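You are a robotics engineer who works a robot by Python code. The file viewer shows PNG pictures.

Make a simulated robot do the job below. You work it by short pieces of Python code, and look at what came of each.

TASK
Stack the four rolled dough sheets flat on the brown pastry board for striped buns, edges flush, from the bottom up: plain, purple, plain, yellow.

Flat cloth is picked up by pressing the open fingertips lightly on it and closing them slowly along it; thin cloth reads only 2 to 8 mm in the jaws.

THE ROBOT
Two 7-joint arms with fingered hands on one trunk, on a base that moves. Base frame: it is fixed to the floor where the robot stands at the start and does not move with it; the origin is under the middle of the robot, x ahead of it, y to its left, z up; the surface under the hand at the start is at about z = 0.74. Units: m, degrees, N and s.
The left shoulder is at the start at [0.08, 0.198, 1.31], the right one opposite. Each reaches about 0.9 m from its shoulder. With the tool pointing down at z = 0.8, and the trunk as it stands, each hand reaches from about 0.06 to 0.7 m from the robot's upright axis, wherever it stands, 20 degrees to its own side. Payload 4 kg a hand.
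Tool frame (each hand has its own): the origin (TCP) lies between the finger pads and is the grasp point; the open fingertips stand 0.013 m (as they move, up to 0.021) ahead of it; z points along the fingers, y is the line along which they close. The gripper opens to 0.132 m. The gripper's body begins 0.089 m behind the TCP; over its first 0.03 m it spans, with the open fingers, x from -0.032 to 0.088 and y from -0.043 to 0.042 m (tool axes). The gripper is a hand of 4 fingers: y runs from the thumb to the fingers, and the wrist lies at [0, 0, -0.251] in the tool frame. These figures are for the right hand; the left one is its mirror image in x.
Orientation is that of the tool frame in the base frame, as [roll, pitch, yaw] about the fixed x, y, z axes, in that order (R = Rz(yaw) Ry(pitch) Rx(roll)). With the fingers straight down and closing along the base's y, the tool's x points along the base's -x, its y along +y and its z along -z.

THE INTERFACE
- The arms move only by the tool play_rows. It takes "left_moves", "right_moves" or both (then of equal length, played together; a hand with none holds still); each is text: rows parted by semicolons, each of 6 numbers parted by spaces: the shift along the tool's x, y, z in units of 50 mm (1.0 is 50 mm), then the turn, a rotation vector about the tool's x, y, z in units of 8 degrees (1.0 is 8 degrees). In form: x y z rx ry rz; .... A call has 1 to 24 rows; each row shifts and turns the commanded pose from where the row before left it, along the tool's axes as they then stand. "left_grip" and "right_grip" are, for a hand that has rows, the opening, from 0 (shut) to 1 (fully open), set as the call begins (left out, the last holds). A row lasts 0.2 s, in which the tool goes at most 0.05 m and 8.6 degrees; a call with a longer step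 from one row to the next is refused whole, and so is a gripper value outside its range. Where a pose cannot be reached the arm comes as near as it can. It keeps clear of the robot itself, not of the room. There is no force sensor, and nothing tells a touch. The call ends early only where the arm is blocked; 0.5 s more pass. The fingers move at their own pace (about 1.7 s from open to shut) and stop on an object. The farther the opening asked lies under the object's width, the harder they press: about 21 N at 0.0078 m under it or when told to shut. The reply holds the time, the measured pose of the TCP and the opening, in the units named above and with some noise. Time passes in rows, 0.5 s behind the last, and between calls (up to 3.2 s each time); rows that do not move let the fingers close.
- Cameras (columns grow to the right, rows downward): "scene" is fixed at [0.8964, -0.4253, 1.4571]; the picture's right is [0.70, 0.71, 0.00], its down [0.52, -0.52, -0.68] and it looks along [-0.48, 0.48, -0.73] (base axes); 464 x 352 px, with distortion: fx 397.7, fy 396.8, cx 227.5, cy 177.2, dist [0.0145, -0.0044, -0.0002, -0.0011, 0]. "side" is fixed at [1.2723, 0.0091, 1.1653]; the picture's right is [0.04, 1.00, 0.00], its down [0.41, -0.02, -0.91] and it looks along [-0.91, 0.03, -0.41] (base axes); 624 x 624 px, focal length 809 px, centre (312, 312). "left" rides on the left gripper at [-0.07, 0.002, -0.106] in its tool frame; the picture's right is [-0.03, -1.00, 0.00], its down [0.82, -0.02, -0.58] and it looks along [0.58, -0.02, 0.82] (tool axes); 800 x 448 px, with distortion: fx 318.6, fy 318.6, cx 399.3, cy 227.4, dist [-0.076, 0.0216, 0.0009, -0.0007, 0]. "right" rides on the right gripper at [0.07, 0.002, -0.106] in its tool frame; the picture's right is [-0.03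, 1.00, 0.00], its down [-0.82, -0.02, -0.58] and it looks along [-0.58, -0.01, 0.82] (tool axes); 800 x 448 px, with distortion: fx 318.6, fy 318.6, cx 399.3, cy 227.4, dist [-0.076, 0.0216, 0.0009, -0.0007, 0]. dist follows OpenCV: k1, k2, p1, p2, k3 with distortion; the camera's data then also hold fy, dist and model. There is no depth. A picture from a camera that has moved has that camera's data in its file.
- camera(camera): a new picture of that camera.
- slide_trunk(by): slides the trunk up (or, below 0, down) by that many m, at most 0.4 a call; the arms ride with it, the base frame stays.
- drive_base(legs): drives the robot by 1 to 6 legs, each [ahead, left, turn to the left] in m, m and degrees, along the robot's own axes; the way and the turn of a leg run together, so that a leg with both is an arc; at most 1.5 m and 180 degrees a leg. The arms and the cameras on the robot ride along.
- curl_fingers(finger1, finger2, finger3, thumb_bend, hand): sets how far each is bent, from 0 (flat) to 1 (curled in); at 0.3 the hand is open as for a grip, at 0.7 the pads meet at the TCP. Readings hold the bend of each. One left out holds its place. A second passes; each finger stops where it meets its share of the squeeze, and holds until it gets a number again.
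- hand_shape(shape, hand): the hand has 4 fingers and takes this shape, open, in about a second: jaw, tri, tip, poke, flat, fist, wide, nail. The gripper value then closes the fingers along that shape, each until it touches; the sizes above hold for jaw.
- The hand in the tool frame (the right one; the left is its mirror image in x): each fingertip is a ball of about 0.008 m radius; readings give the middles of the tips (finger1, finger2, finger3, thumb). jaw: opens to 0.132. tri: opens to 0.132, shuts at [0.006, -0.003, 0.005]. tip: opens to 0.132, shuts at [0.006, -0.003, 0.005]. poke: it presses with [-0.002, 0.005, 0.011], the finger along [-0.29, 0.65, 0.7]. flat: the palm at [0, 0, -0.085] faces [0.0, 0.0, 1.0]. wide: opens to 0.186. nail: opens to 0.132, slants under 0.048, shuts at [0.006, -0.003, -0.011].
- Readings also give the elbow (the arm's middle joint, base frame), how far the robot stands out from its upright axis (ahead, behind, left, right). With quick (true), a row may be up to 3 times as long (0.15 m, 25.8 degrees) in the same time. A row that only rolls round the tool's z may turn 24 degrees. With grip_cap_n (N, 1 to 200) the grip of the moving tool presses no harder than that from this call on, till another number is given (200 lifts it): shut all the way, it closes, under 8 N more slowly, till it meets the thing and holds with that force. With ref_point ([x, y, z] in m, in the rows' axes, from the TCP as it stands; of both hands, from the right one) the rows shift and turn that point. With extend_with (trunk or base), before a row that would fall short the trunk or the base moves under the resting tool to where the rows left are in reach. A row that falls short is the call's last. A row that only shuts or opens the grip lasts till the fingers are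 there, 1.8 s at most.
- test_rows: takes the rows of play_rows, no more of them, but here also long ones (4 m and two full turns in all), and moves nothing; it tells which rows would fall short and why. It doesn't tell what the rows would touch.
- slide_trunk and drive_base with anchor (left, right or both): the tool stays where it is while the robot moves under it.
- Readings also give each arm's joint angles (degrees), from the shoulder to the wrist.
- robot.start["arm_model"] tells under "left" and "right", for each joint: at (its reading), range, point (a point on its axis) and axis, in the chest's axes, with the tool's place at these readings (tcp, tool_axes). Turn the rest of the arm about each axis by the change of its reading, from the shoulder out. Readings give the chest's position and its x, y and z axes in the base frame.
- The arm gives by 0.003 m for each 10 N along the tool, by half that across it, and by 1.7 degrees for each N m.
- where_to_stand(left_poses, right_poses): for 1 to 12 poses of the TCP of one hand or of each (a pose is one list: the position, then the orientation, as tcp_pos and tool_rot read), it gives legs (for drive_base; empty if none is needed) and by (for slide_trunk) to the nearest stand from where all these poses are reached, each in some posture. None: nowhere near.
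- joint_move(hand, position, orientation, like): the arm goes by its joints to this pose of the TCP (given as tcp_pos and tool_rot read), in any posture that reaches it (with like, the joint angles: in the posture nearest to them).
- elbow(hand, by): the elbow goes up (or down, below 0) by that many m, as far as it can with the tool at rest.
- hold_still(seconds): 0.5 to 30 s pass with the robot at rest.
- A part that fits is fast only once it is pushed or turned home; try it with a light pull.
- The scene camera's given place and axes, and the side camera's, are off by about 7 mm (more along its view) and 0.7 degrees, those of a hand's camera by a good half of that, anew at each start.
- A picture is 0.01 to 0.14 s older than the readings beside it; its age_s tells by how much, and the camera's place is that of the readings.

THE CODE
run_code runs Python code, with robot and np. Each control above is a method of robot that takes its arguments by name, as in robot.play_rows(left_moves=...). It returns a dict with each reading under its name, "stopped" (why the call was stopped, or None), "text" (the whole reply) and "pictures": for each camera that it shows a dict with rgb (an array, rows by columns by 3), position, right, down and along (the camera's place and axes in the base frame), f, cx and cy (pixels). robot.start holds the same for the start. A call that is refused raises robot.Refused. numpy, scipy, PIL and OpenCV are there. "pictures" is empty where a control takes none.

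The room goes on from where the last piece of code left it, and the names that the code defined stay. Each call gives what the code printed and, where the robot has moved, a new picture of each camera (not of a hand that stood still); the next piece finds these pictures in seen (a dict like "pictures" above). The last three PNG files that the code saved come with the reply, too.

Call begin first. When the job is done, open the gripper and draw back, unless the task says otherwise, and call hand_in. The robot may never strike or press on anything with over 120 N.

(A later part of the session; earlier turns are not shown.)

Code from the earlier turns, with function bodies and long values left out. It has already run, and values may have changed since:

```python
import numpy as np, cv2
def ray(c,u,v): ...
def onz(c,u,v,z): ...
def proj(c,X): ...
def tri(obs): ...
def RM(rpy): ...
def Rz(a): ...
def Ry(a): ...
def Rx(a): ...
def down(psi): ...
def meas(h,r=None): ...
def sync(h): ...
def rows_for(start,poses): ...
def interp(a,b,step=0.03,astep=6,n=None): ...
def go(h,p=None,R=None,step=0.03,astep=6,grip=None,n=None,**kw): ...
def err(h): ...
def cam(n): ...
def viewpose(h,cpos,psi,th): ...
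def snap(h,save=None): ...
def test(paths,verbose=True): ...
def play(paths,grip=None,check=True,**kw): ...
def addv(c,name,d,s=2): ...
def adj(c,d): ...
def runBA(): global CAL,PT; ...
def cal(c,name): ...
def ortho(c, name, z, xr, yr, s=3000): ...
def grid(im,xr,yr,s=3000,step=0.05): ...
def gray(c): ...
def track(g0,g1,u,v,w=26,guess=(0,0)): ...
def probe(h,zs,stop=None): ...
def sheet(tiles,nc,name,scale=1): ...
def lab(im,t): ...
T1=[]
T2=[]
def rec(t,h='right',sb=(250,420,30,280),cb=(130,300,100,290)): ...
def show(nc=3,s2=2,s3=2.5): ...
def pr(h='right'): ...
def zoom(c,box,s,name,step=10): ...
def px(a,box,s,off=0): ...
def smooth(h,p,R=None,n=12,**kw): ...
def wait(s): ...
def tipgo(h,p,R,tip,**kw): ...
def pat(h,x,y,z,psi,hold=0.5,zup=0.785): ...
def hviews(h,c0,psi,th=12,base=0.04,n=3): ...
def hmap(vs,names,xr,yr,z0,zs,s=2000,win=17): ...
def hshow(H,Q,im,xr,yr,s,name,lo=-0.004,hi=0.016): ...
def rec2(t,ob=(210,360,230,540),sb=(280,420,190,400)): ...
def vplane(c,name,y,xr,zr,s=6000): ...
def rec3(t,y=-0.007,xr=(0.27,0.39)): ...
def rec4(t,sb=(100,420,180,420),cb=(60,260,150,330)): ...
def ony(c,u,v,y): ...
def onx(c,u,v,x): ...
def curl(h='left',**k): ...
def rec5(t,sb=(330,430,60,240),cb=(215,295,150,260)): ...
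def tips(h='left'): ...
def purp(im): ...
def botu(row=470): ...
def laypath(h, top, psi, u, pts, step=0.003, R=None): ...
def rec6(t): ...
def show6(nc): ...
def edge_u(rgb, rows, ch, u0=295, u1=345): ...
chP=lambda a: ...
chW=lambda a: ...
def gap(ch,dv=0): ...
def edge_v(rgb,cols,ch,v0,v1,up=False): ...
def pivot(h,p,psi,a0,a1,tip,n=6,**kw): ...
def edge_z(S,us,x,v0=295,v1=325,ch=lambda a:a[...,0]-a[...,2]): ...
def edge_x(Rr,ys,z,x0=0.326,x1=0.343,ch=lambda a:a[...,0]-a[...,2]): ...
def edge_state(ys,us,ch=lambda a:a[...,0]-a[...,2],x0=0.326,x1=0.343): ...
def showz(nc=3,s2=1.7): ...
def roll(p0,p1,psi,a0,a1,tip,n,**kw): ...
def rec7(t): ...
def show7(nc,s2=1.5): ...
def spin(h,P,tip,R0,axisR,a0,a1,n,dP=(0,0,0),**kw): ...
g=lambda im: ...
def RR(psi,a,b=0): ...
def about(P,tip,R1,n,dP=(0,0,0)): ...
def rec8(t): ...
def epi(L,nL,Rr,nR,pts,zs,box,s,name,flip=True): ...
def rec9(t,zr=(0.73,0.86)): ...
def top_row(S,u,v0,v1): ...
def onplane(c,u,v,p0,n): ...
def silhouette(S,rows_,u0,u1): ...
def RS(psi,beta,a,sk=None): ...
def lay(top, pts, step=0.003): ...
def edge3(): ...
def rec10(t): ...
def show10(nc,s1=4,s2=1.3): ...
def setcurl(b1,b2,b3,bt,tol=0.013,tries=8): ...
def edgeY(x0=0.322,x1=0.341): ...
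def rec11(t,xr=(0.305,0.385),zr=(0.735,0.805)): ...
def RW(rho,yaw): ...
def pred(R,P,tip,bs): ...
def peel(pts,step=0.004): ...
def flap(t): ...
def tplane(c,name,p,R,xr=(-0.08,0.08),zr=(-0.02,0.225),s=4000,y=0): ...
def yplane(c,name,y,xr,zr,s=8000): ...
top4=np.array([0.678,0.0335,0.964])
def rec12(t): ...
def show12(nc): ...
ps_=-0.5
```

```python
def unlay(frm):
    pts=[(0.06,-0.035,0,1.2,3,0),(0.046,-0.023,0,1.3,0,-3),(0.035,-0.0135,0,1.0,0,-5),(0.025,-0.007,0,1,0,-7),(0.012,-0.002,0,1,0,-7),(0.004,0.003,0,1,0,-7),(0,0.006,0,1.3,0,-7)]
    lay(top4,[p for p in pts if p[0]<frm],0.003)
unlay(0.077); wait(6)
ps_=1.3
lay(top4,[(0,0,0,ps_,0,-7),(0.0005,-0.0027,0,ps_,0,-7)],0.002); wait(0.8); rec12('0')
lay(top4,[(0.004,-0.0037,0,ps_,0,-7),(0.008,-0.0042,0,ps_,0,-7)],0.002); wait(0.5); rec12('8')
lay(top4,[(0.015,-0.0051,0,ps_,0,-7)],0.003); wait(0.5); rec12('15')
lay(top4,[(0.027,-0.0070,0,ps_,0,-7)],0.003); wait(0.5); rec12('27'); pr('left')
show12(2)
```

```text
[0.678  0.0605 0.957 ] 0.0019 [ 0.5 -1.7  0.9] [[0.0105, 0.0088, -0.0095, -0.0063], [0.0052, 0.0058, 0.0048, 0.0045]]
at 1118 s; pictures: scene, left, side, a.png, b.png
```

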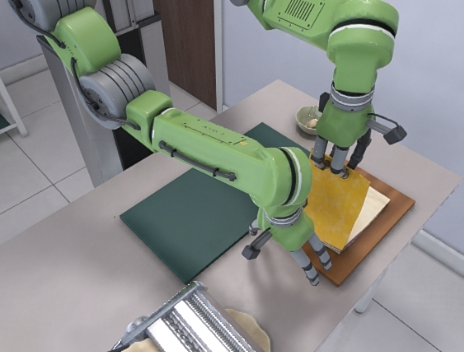

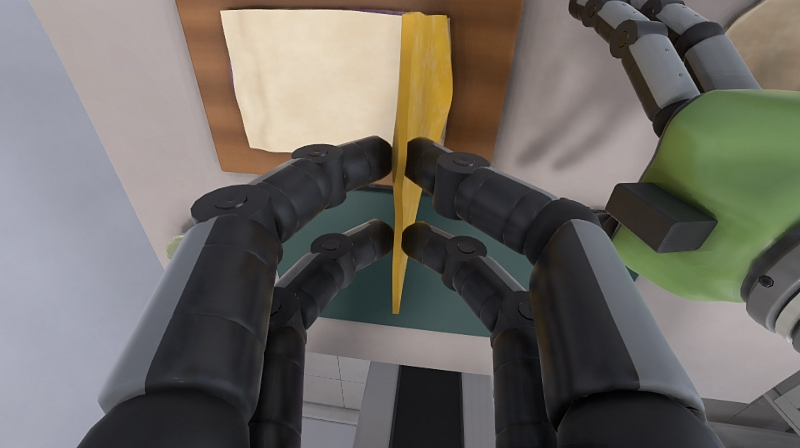

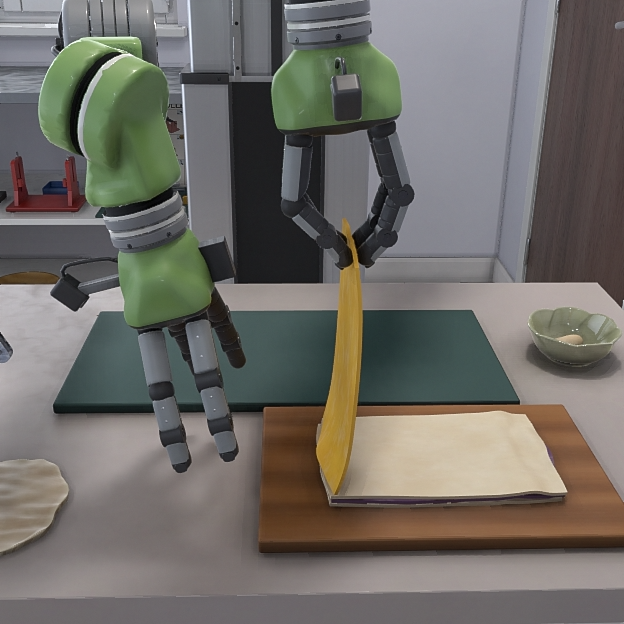

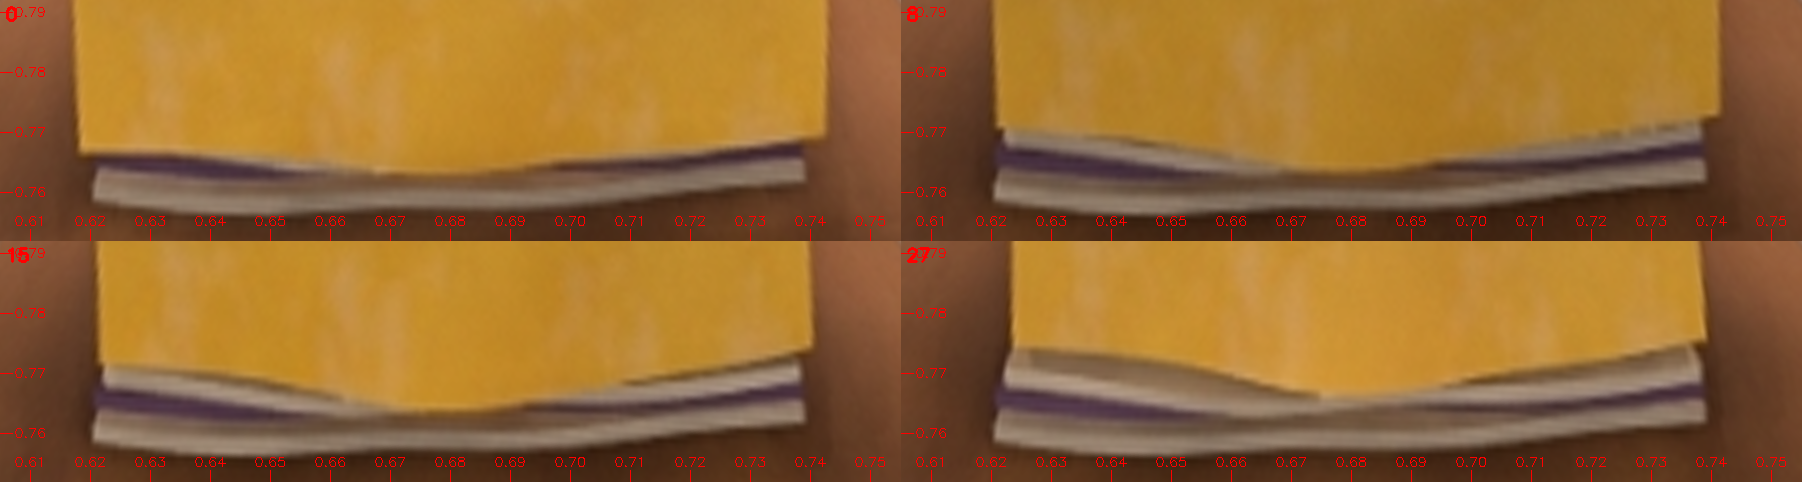

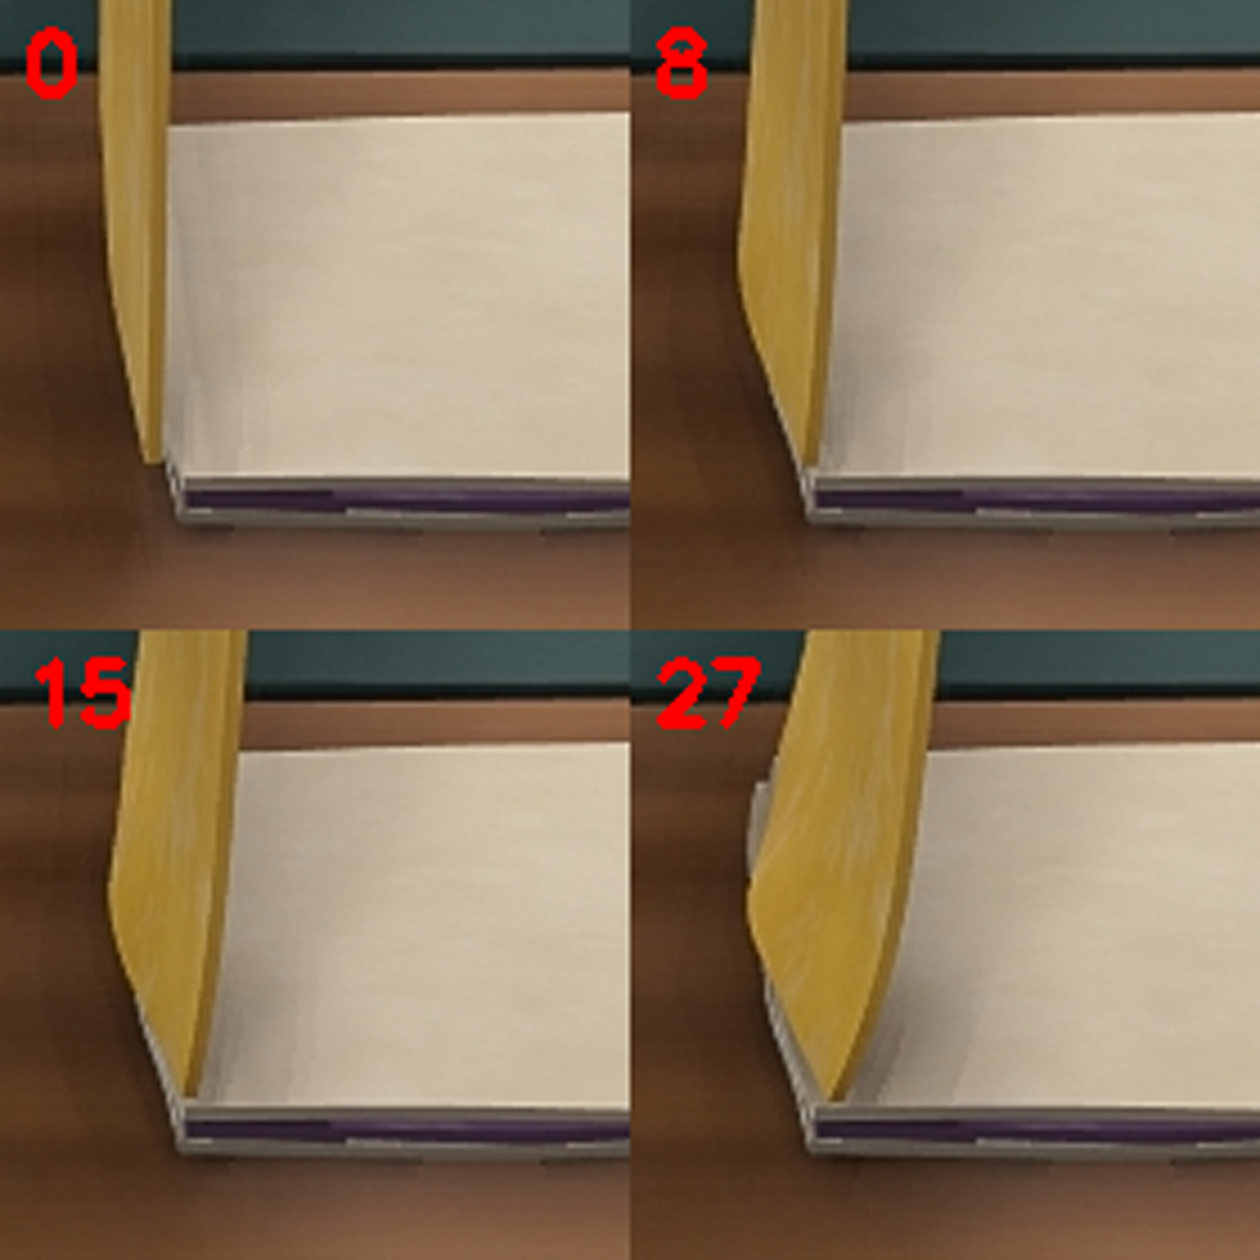

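```python
lay(top4,[(0.030,-0.0092,0,1.2,0,-6.5),(0.035,-0.0137,0,1.1,0,-5)],0.002); wait(0.5); rec12('35')
lay(top4,[(0.046,-0.023,0,1.0,0,-3)],0.003); wait(0.5); rec12('46')
lay(top4,[(0.06,-0.035,0,0.8,3,0)],0.003); wait(0.5); rec12('60')
lay(top4,[(0.077,-0.051,0,0.6,6,0)],0.003); wait(0.5); rec12('77'); pr('left')
show12(2)
```

```text
[0.678  0.1105 0.913 ] 0.0022 [ 0.2 -0.6  0. ] [[0.0105, 0.0088, -0.0095, -0.0063], [0.0052, 0.0058, 0.0048, 0.0045]]
at 1128 s; pictures: scene, left, side, a.png, b.png
```

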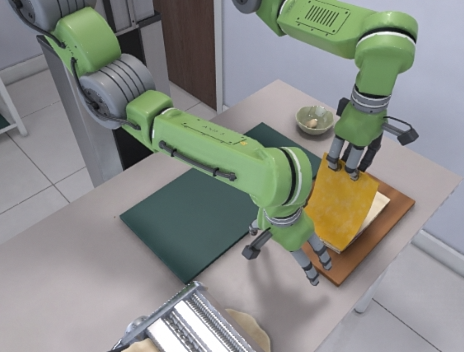

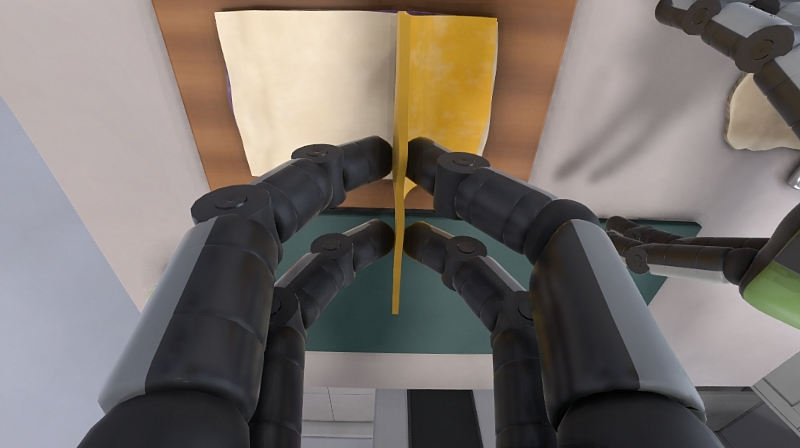

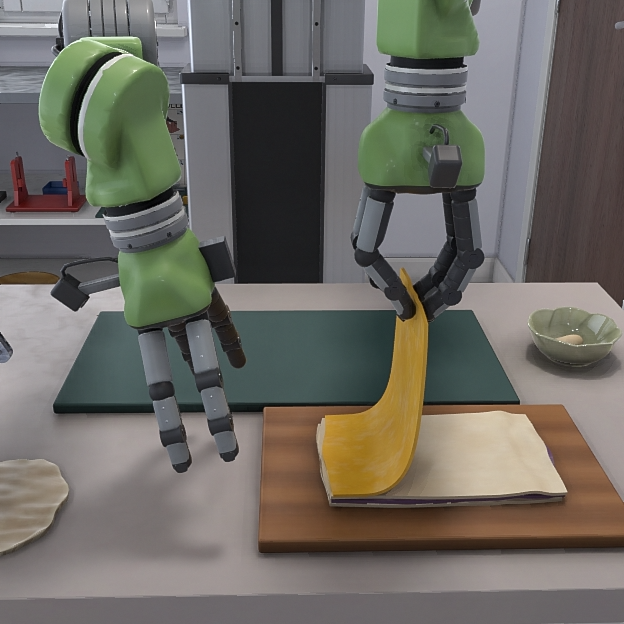

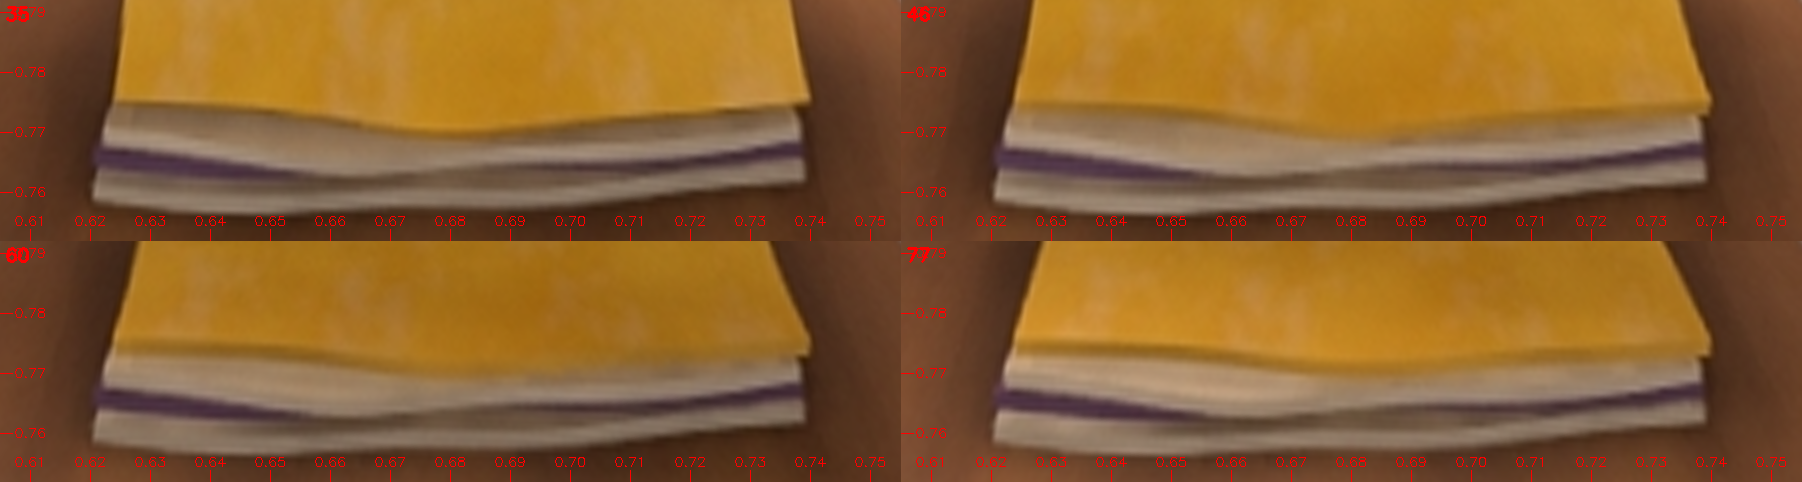

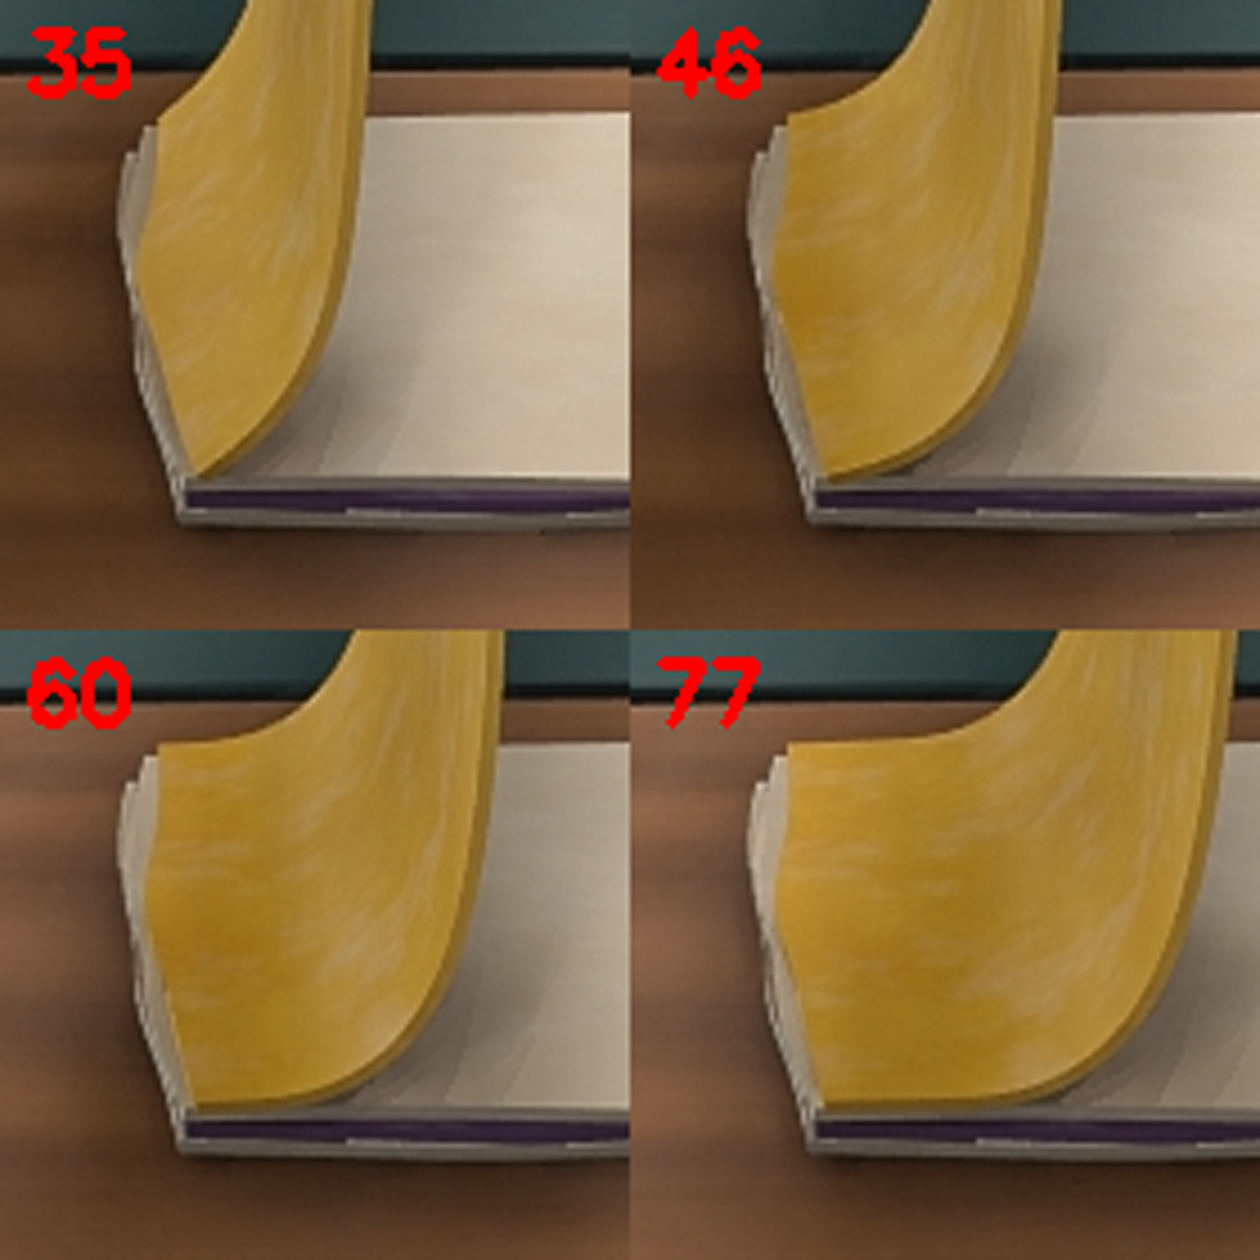

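```python
unlay(0.077); top4=np.array([0.677,0.0335,0.964]); lay(top4,[(0,0.006,0,1.3,0,-7)],0.001); wait(6)
ps_=1.4
lay(top4,[(0,0,0,ps_,0,-7),(0.0005,-0.0030,0,ps_,0,-7)],0.002); wait(0.8)
lay(top4,[(0.004,-0.0042,0,ps_,0,-7),(0.008,-0.0047,0,ps_,0,-7)],0.002); wait(0.5)
lay(top4,[(0.015,-0.0059,0,ps_,0,-7)],0.003); wait(0.5); rec12('15')
lay(top4,[(0.027,-0.0083,0,ps_,0,-7)],0.003); wait(0.5); rec12('27')
lay(top4,[(0.030,-0.0102,0,1.3,0,-6.5),(0.035,-0.0142,0,1.2,0,-5)],0.002); wait(0.5); rec12('35')
lay(top4,[(0.046,-0.0235,0,1.0,0,-3),(0.06,-0.0355,0,0.8,3,0)],0.003); wait(0.5); rec12('60'); pr('left')
show12(2)
```

```text
[0.677  0.0935 0.9285] 0.002 [ 0.8 -0.7  0. ] [[0.0105, 0.0088, -0.0095, -0.0063], [0.0052, 0.0058, 0.0048, 0.0045]]
at 1157 s; pictures: scene, left, side, a.png, b.png
```

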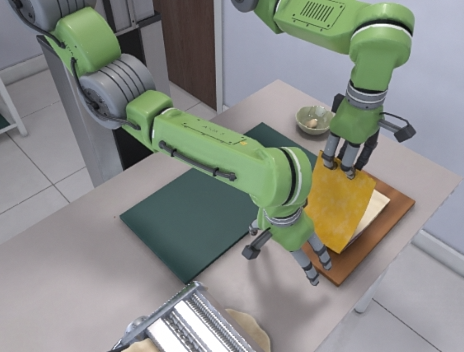

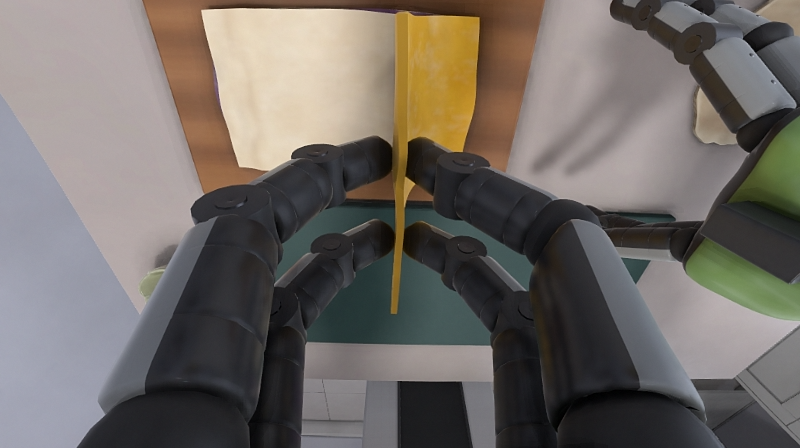

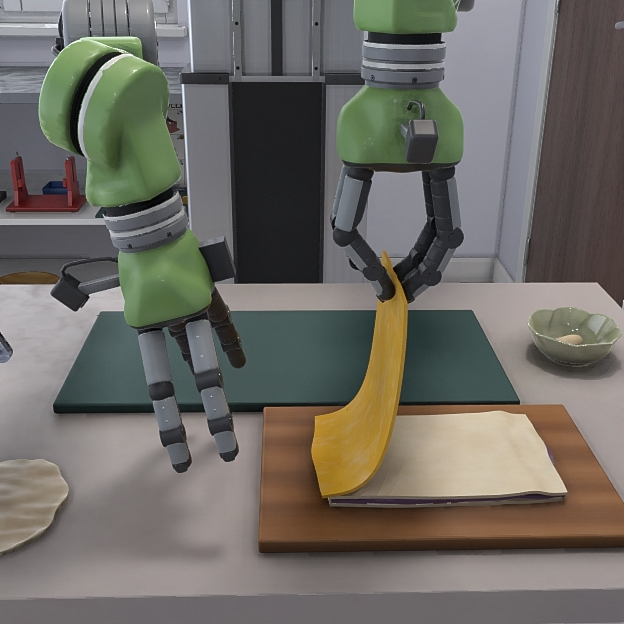

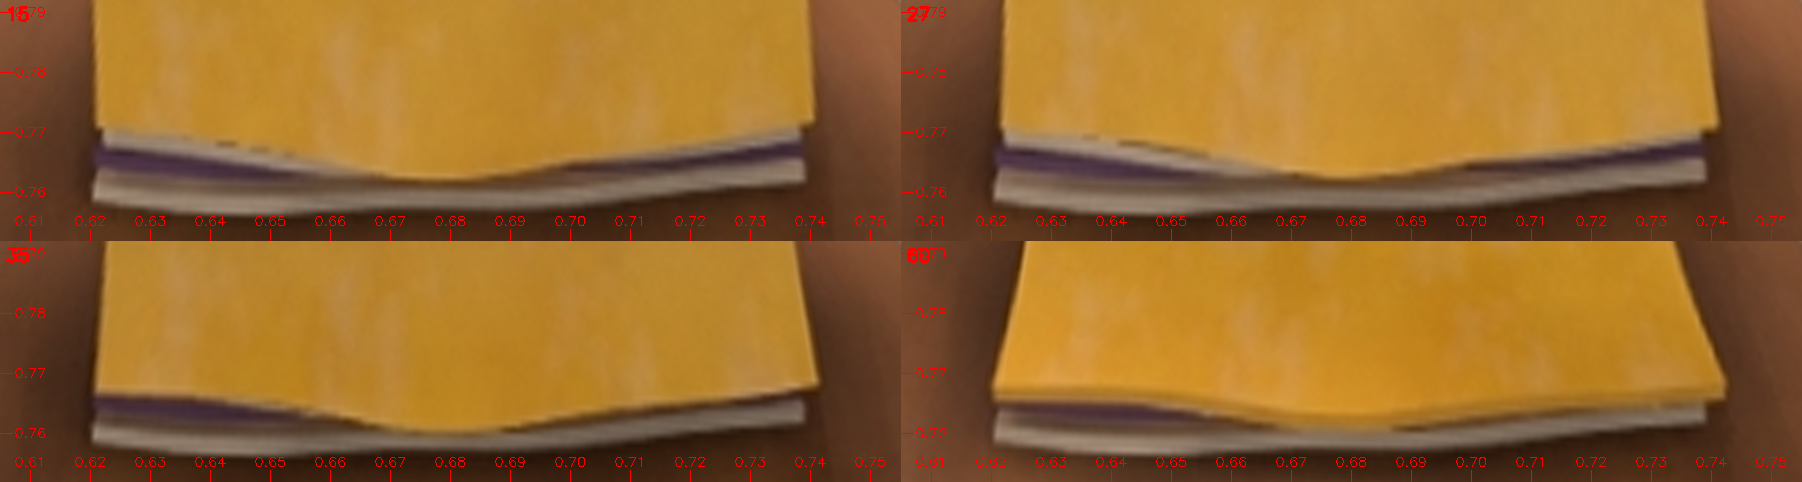

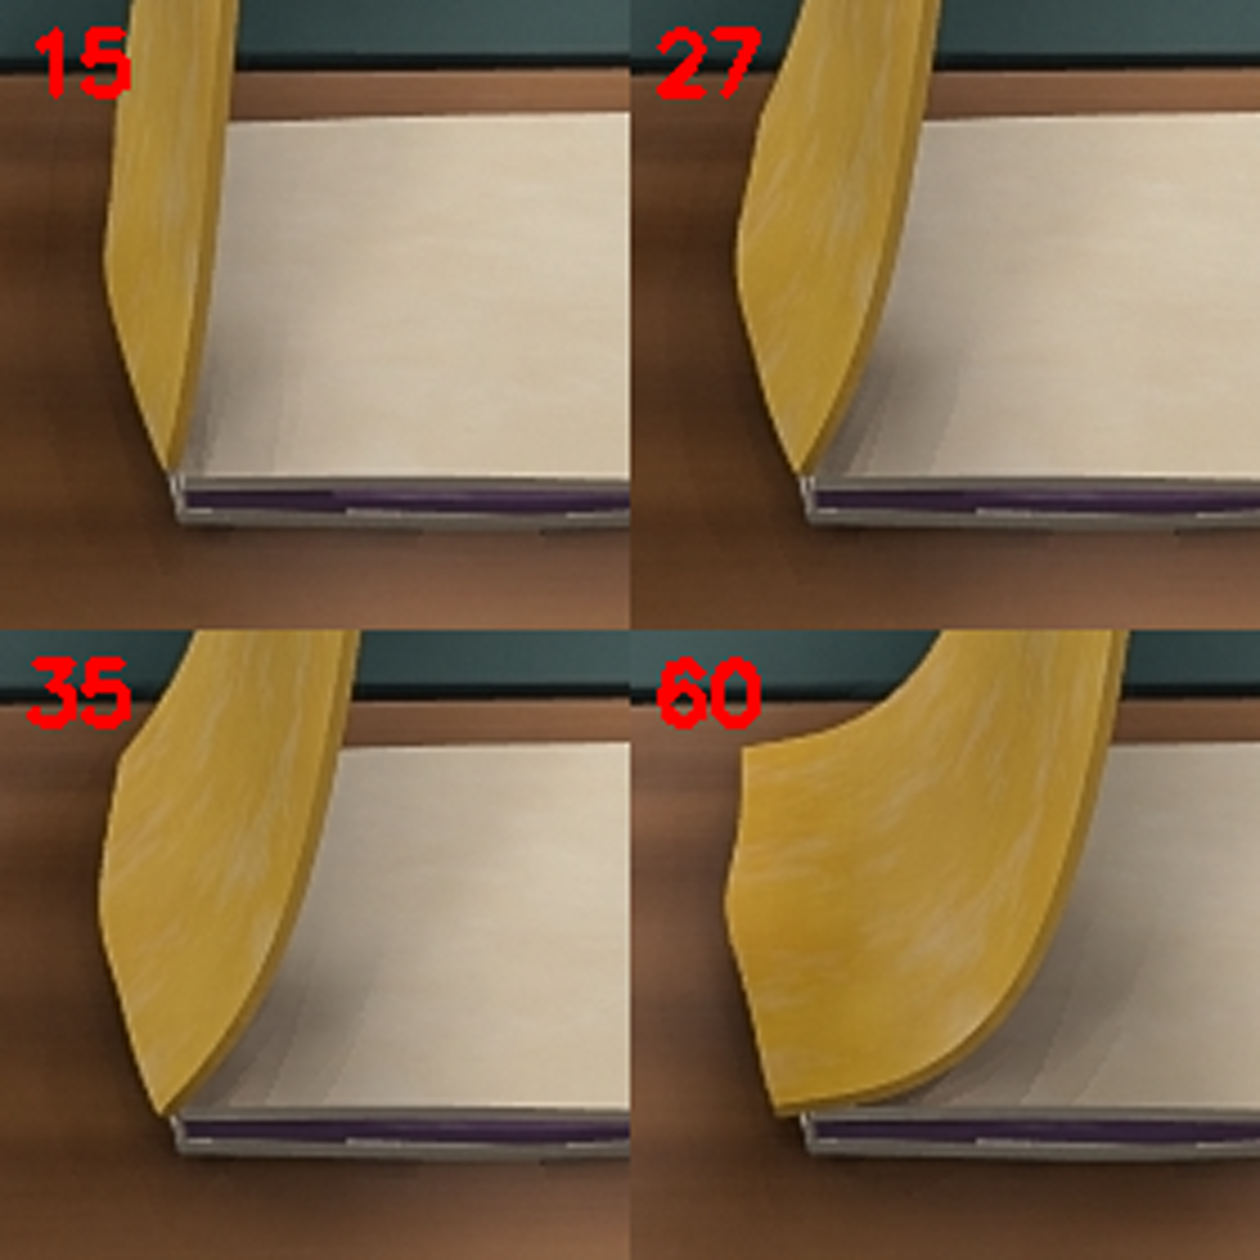

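```python
lay(top4,[(0.046,-0.0235,0,1.0,0,-3),(0.035,-0.0140,0,1.2,0,-5)],0.003); wait(0.5); rec12('b35')
lay(top4,[(0.030,-0.0100,0,1.3,0,-6.5),(0.027,-0.0078,0,1.3,0,-7)],0.002); wait(0.5); rec12('b27')
show12(2)
```

```text
at 1163 s; pictures: scene, left, side, a.png, b.png
```

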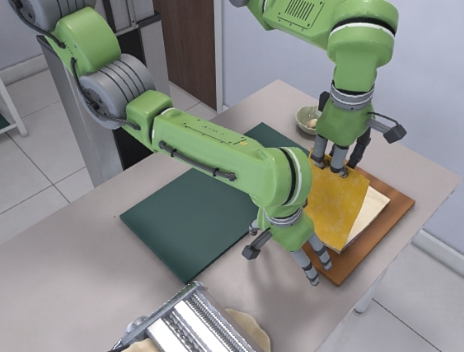

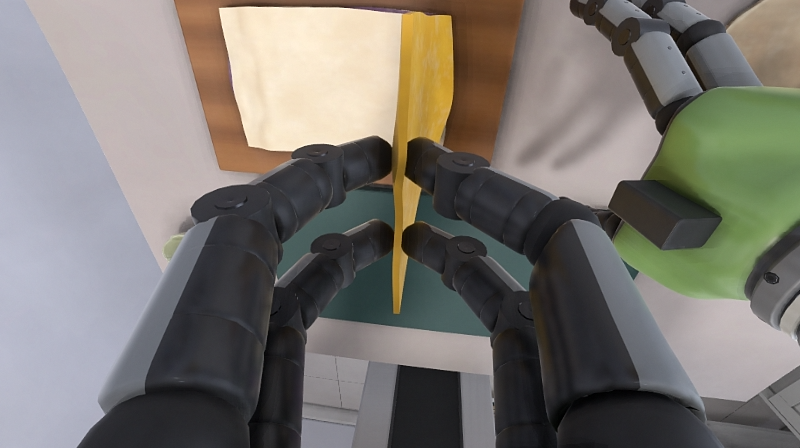

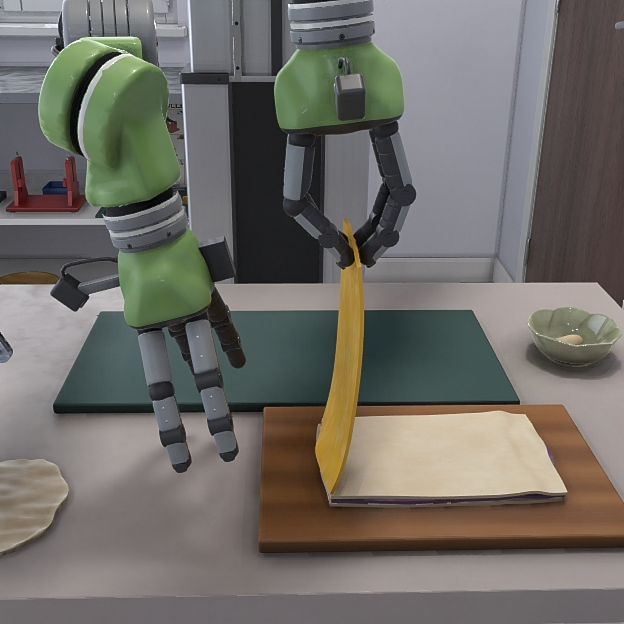

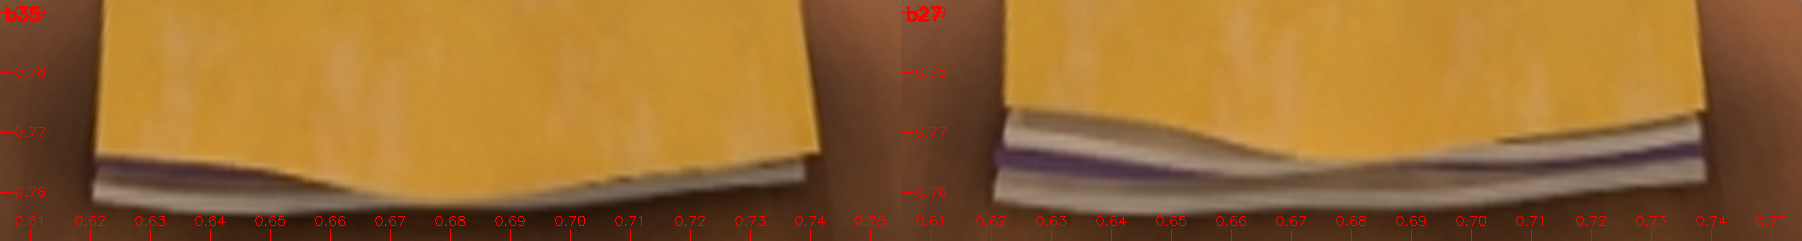

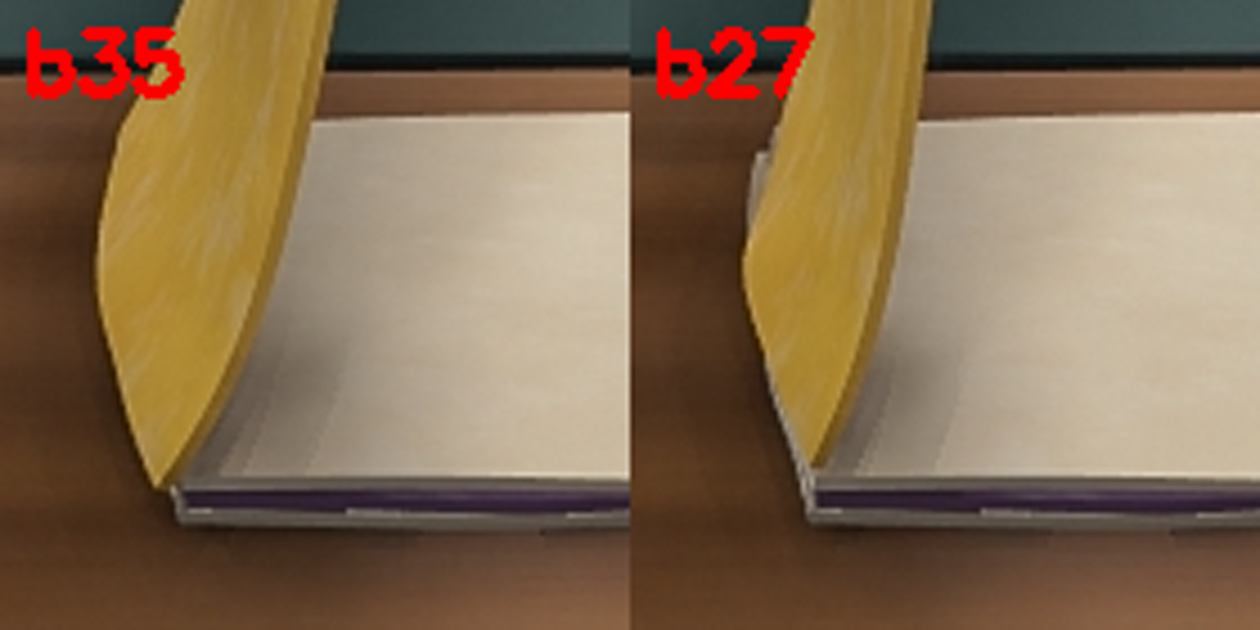

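```python
lay(top4,[(0.030,-0.0097,0,1.3,0,-6.5),(0.035,-0.0137,0,1.2,0,-5)],0.002); wait(0.5); rec12('35')
lay(top4,[(0.046,-0.023,0,1.0,0,-3)],0.003); wait(0.5); rec12('46')
lay(top4,[(0.06,-0.035,0,0.8,3,0)],0.003); wait(0.5); rec12('60')
lay(top4,[(0.077,-0.051,0,0.6,6,0)],0.003); wait(0.5); rec12('77'); pr('left')
show12(2)
```

```text
[0.677  0.1105 0.913 ] 0.0017 [ 1.  -0.6  0.8] [[0.0105, 0.0088, -0.0095, -0.0063], [0.0052, 0.0058, 0.0048, 0.0045]]
at 1174 s; pictures: scene, left, side, a.png, b.png
```

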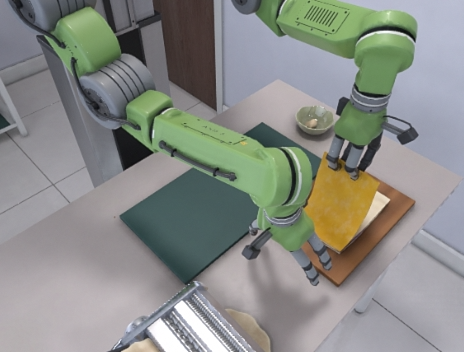

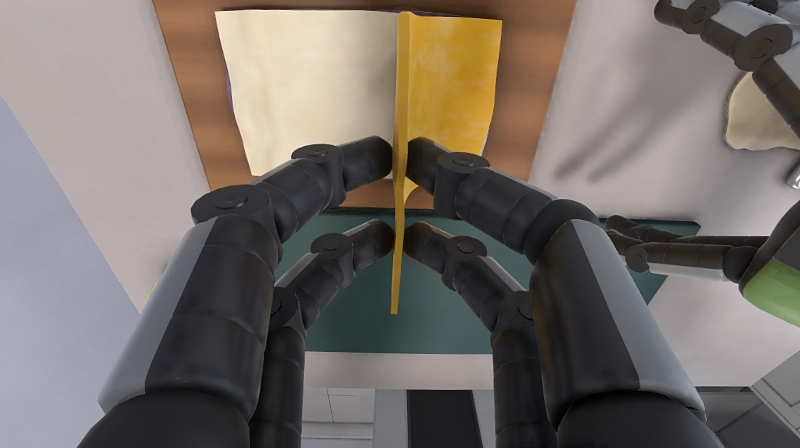

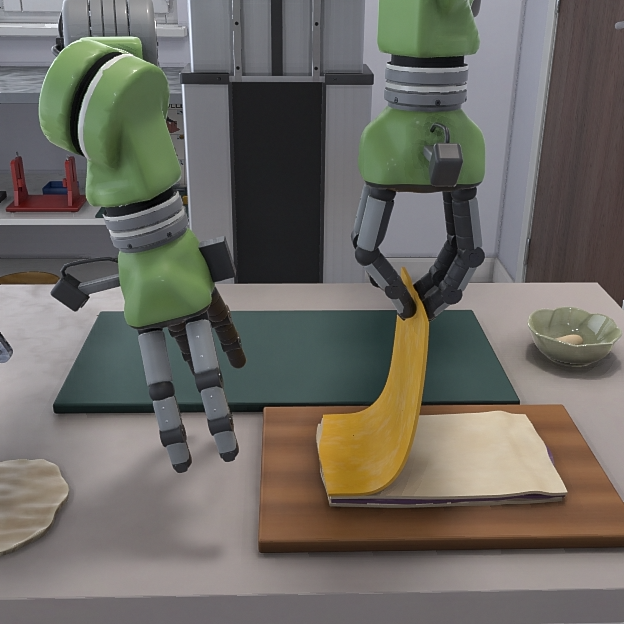

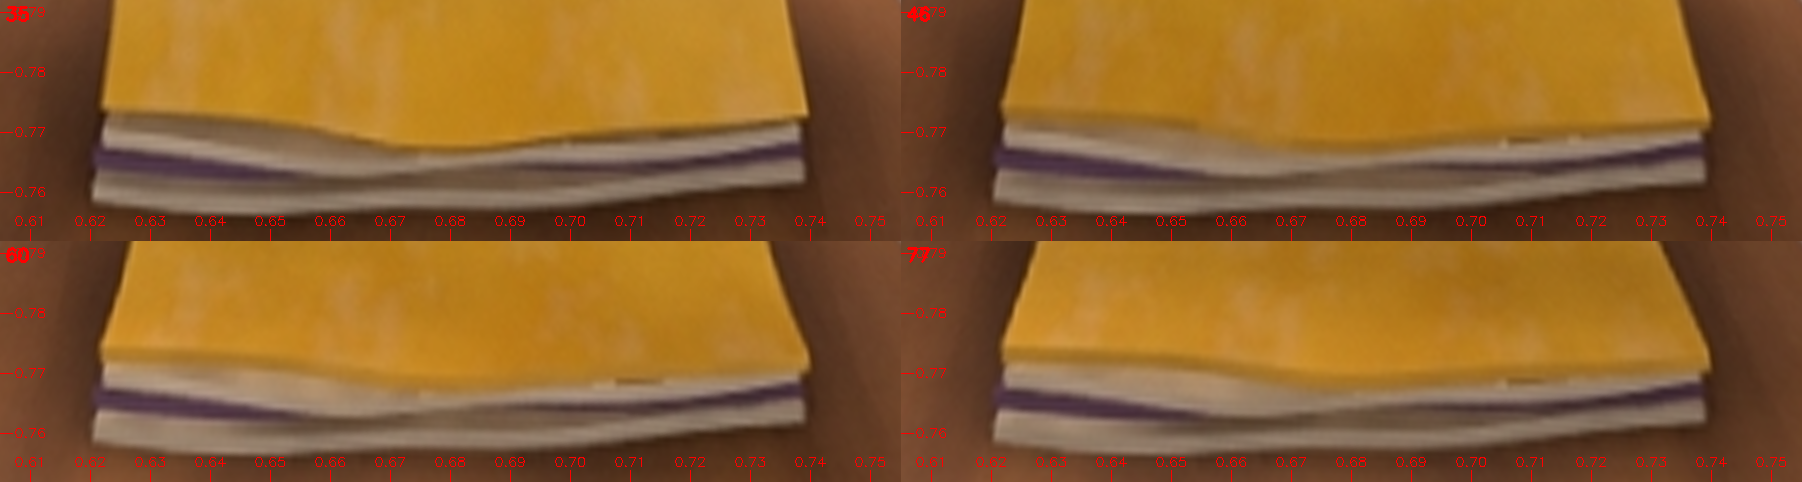

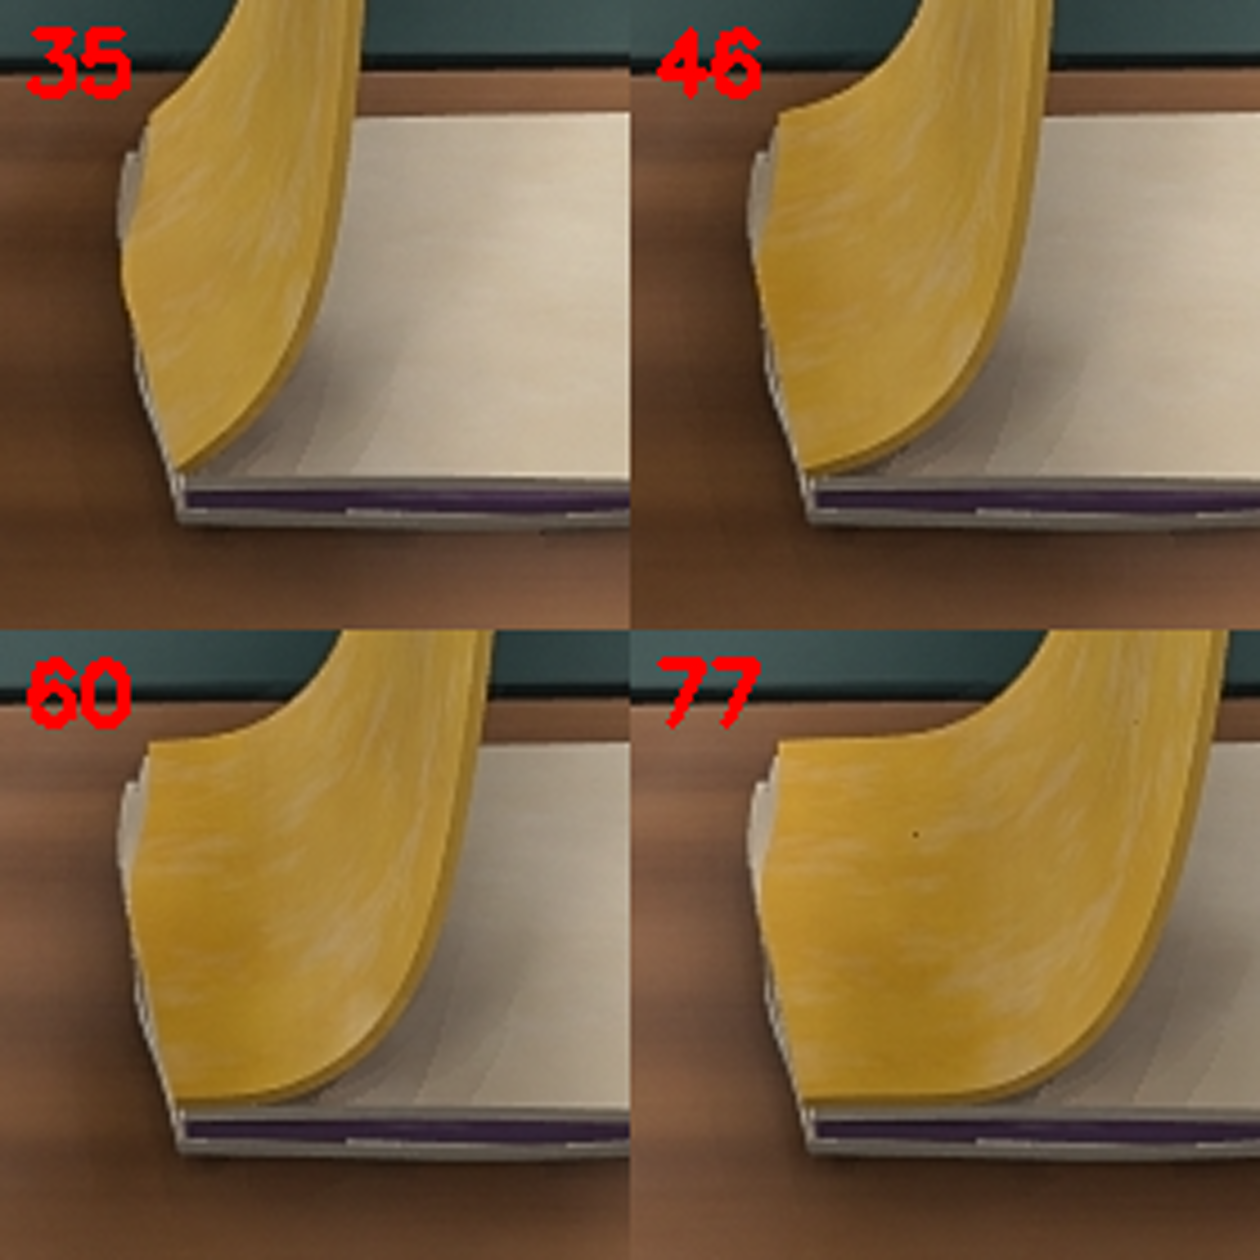

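```python
def rec13(t):
    T1.append(lab(cam('side')['rgb'][340:530,300:600],t)); T2.append(lab(cam('left')['rgb'][0:340,200:680],t))
lay(top4,[(0.105,-0.081,0,0.6,10,2),(0.149,-0.1255,0,0.6,20,6)],0.004); wait(0.5); rec13('149')
lay(top4,[(0.174,-0.1525,0,0.6,40,12)],0.003); wait(0.5); rec13('174'); pr('left')
sheet(T1,2,'a.png',3.2); sheet(T2,2,'b.png',2); T1.clear(); T2.clear()
```

```text
[0.677  0.2075 0.8115] 0.0023 [ 0.7 -2.3 -0.4] [[0.0105, 0.0088, -0.0095, -0.0063], [0.0052, 0.0058, 0.0048, 0.0045]]
at 1185 s; pictures: scene, left, side, a.png, b.png
```

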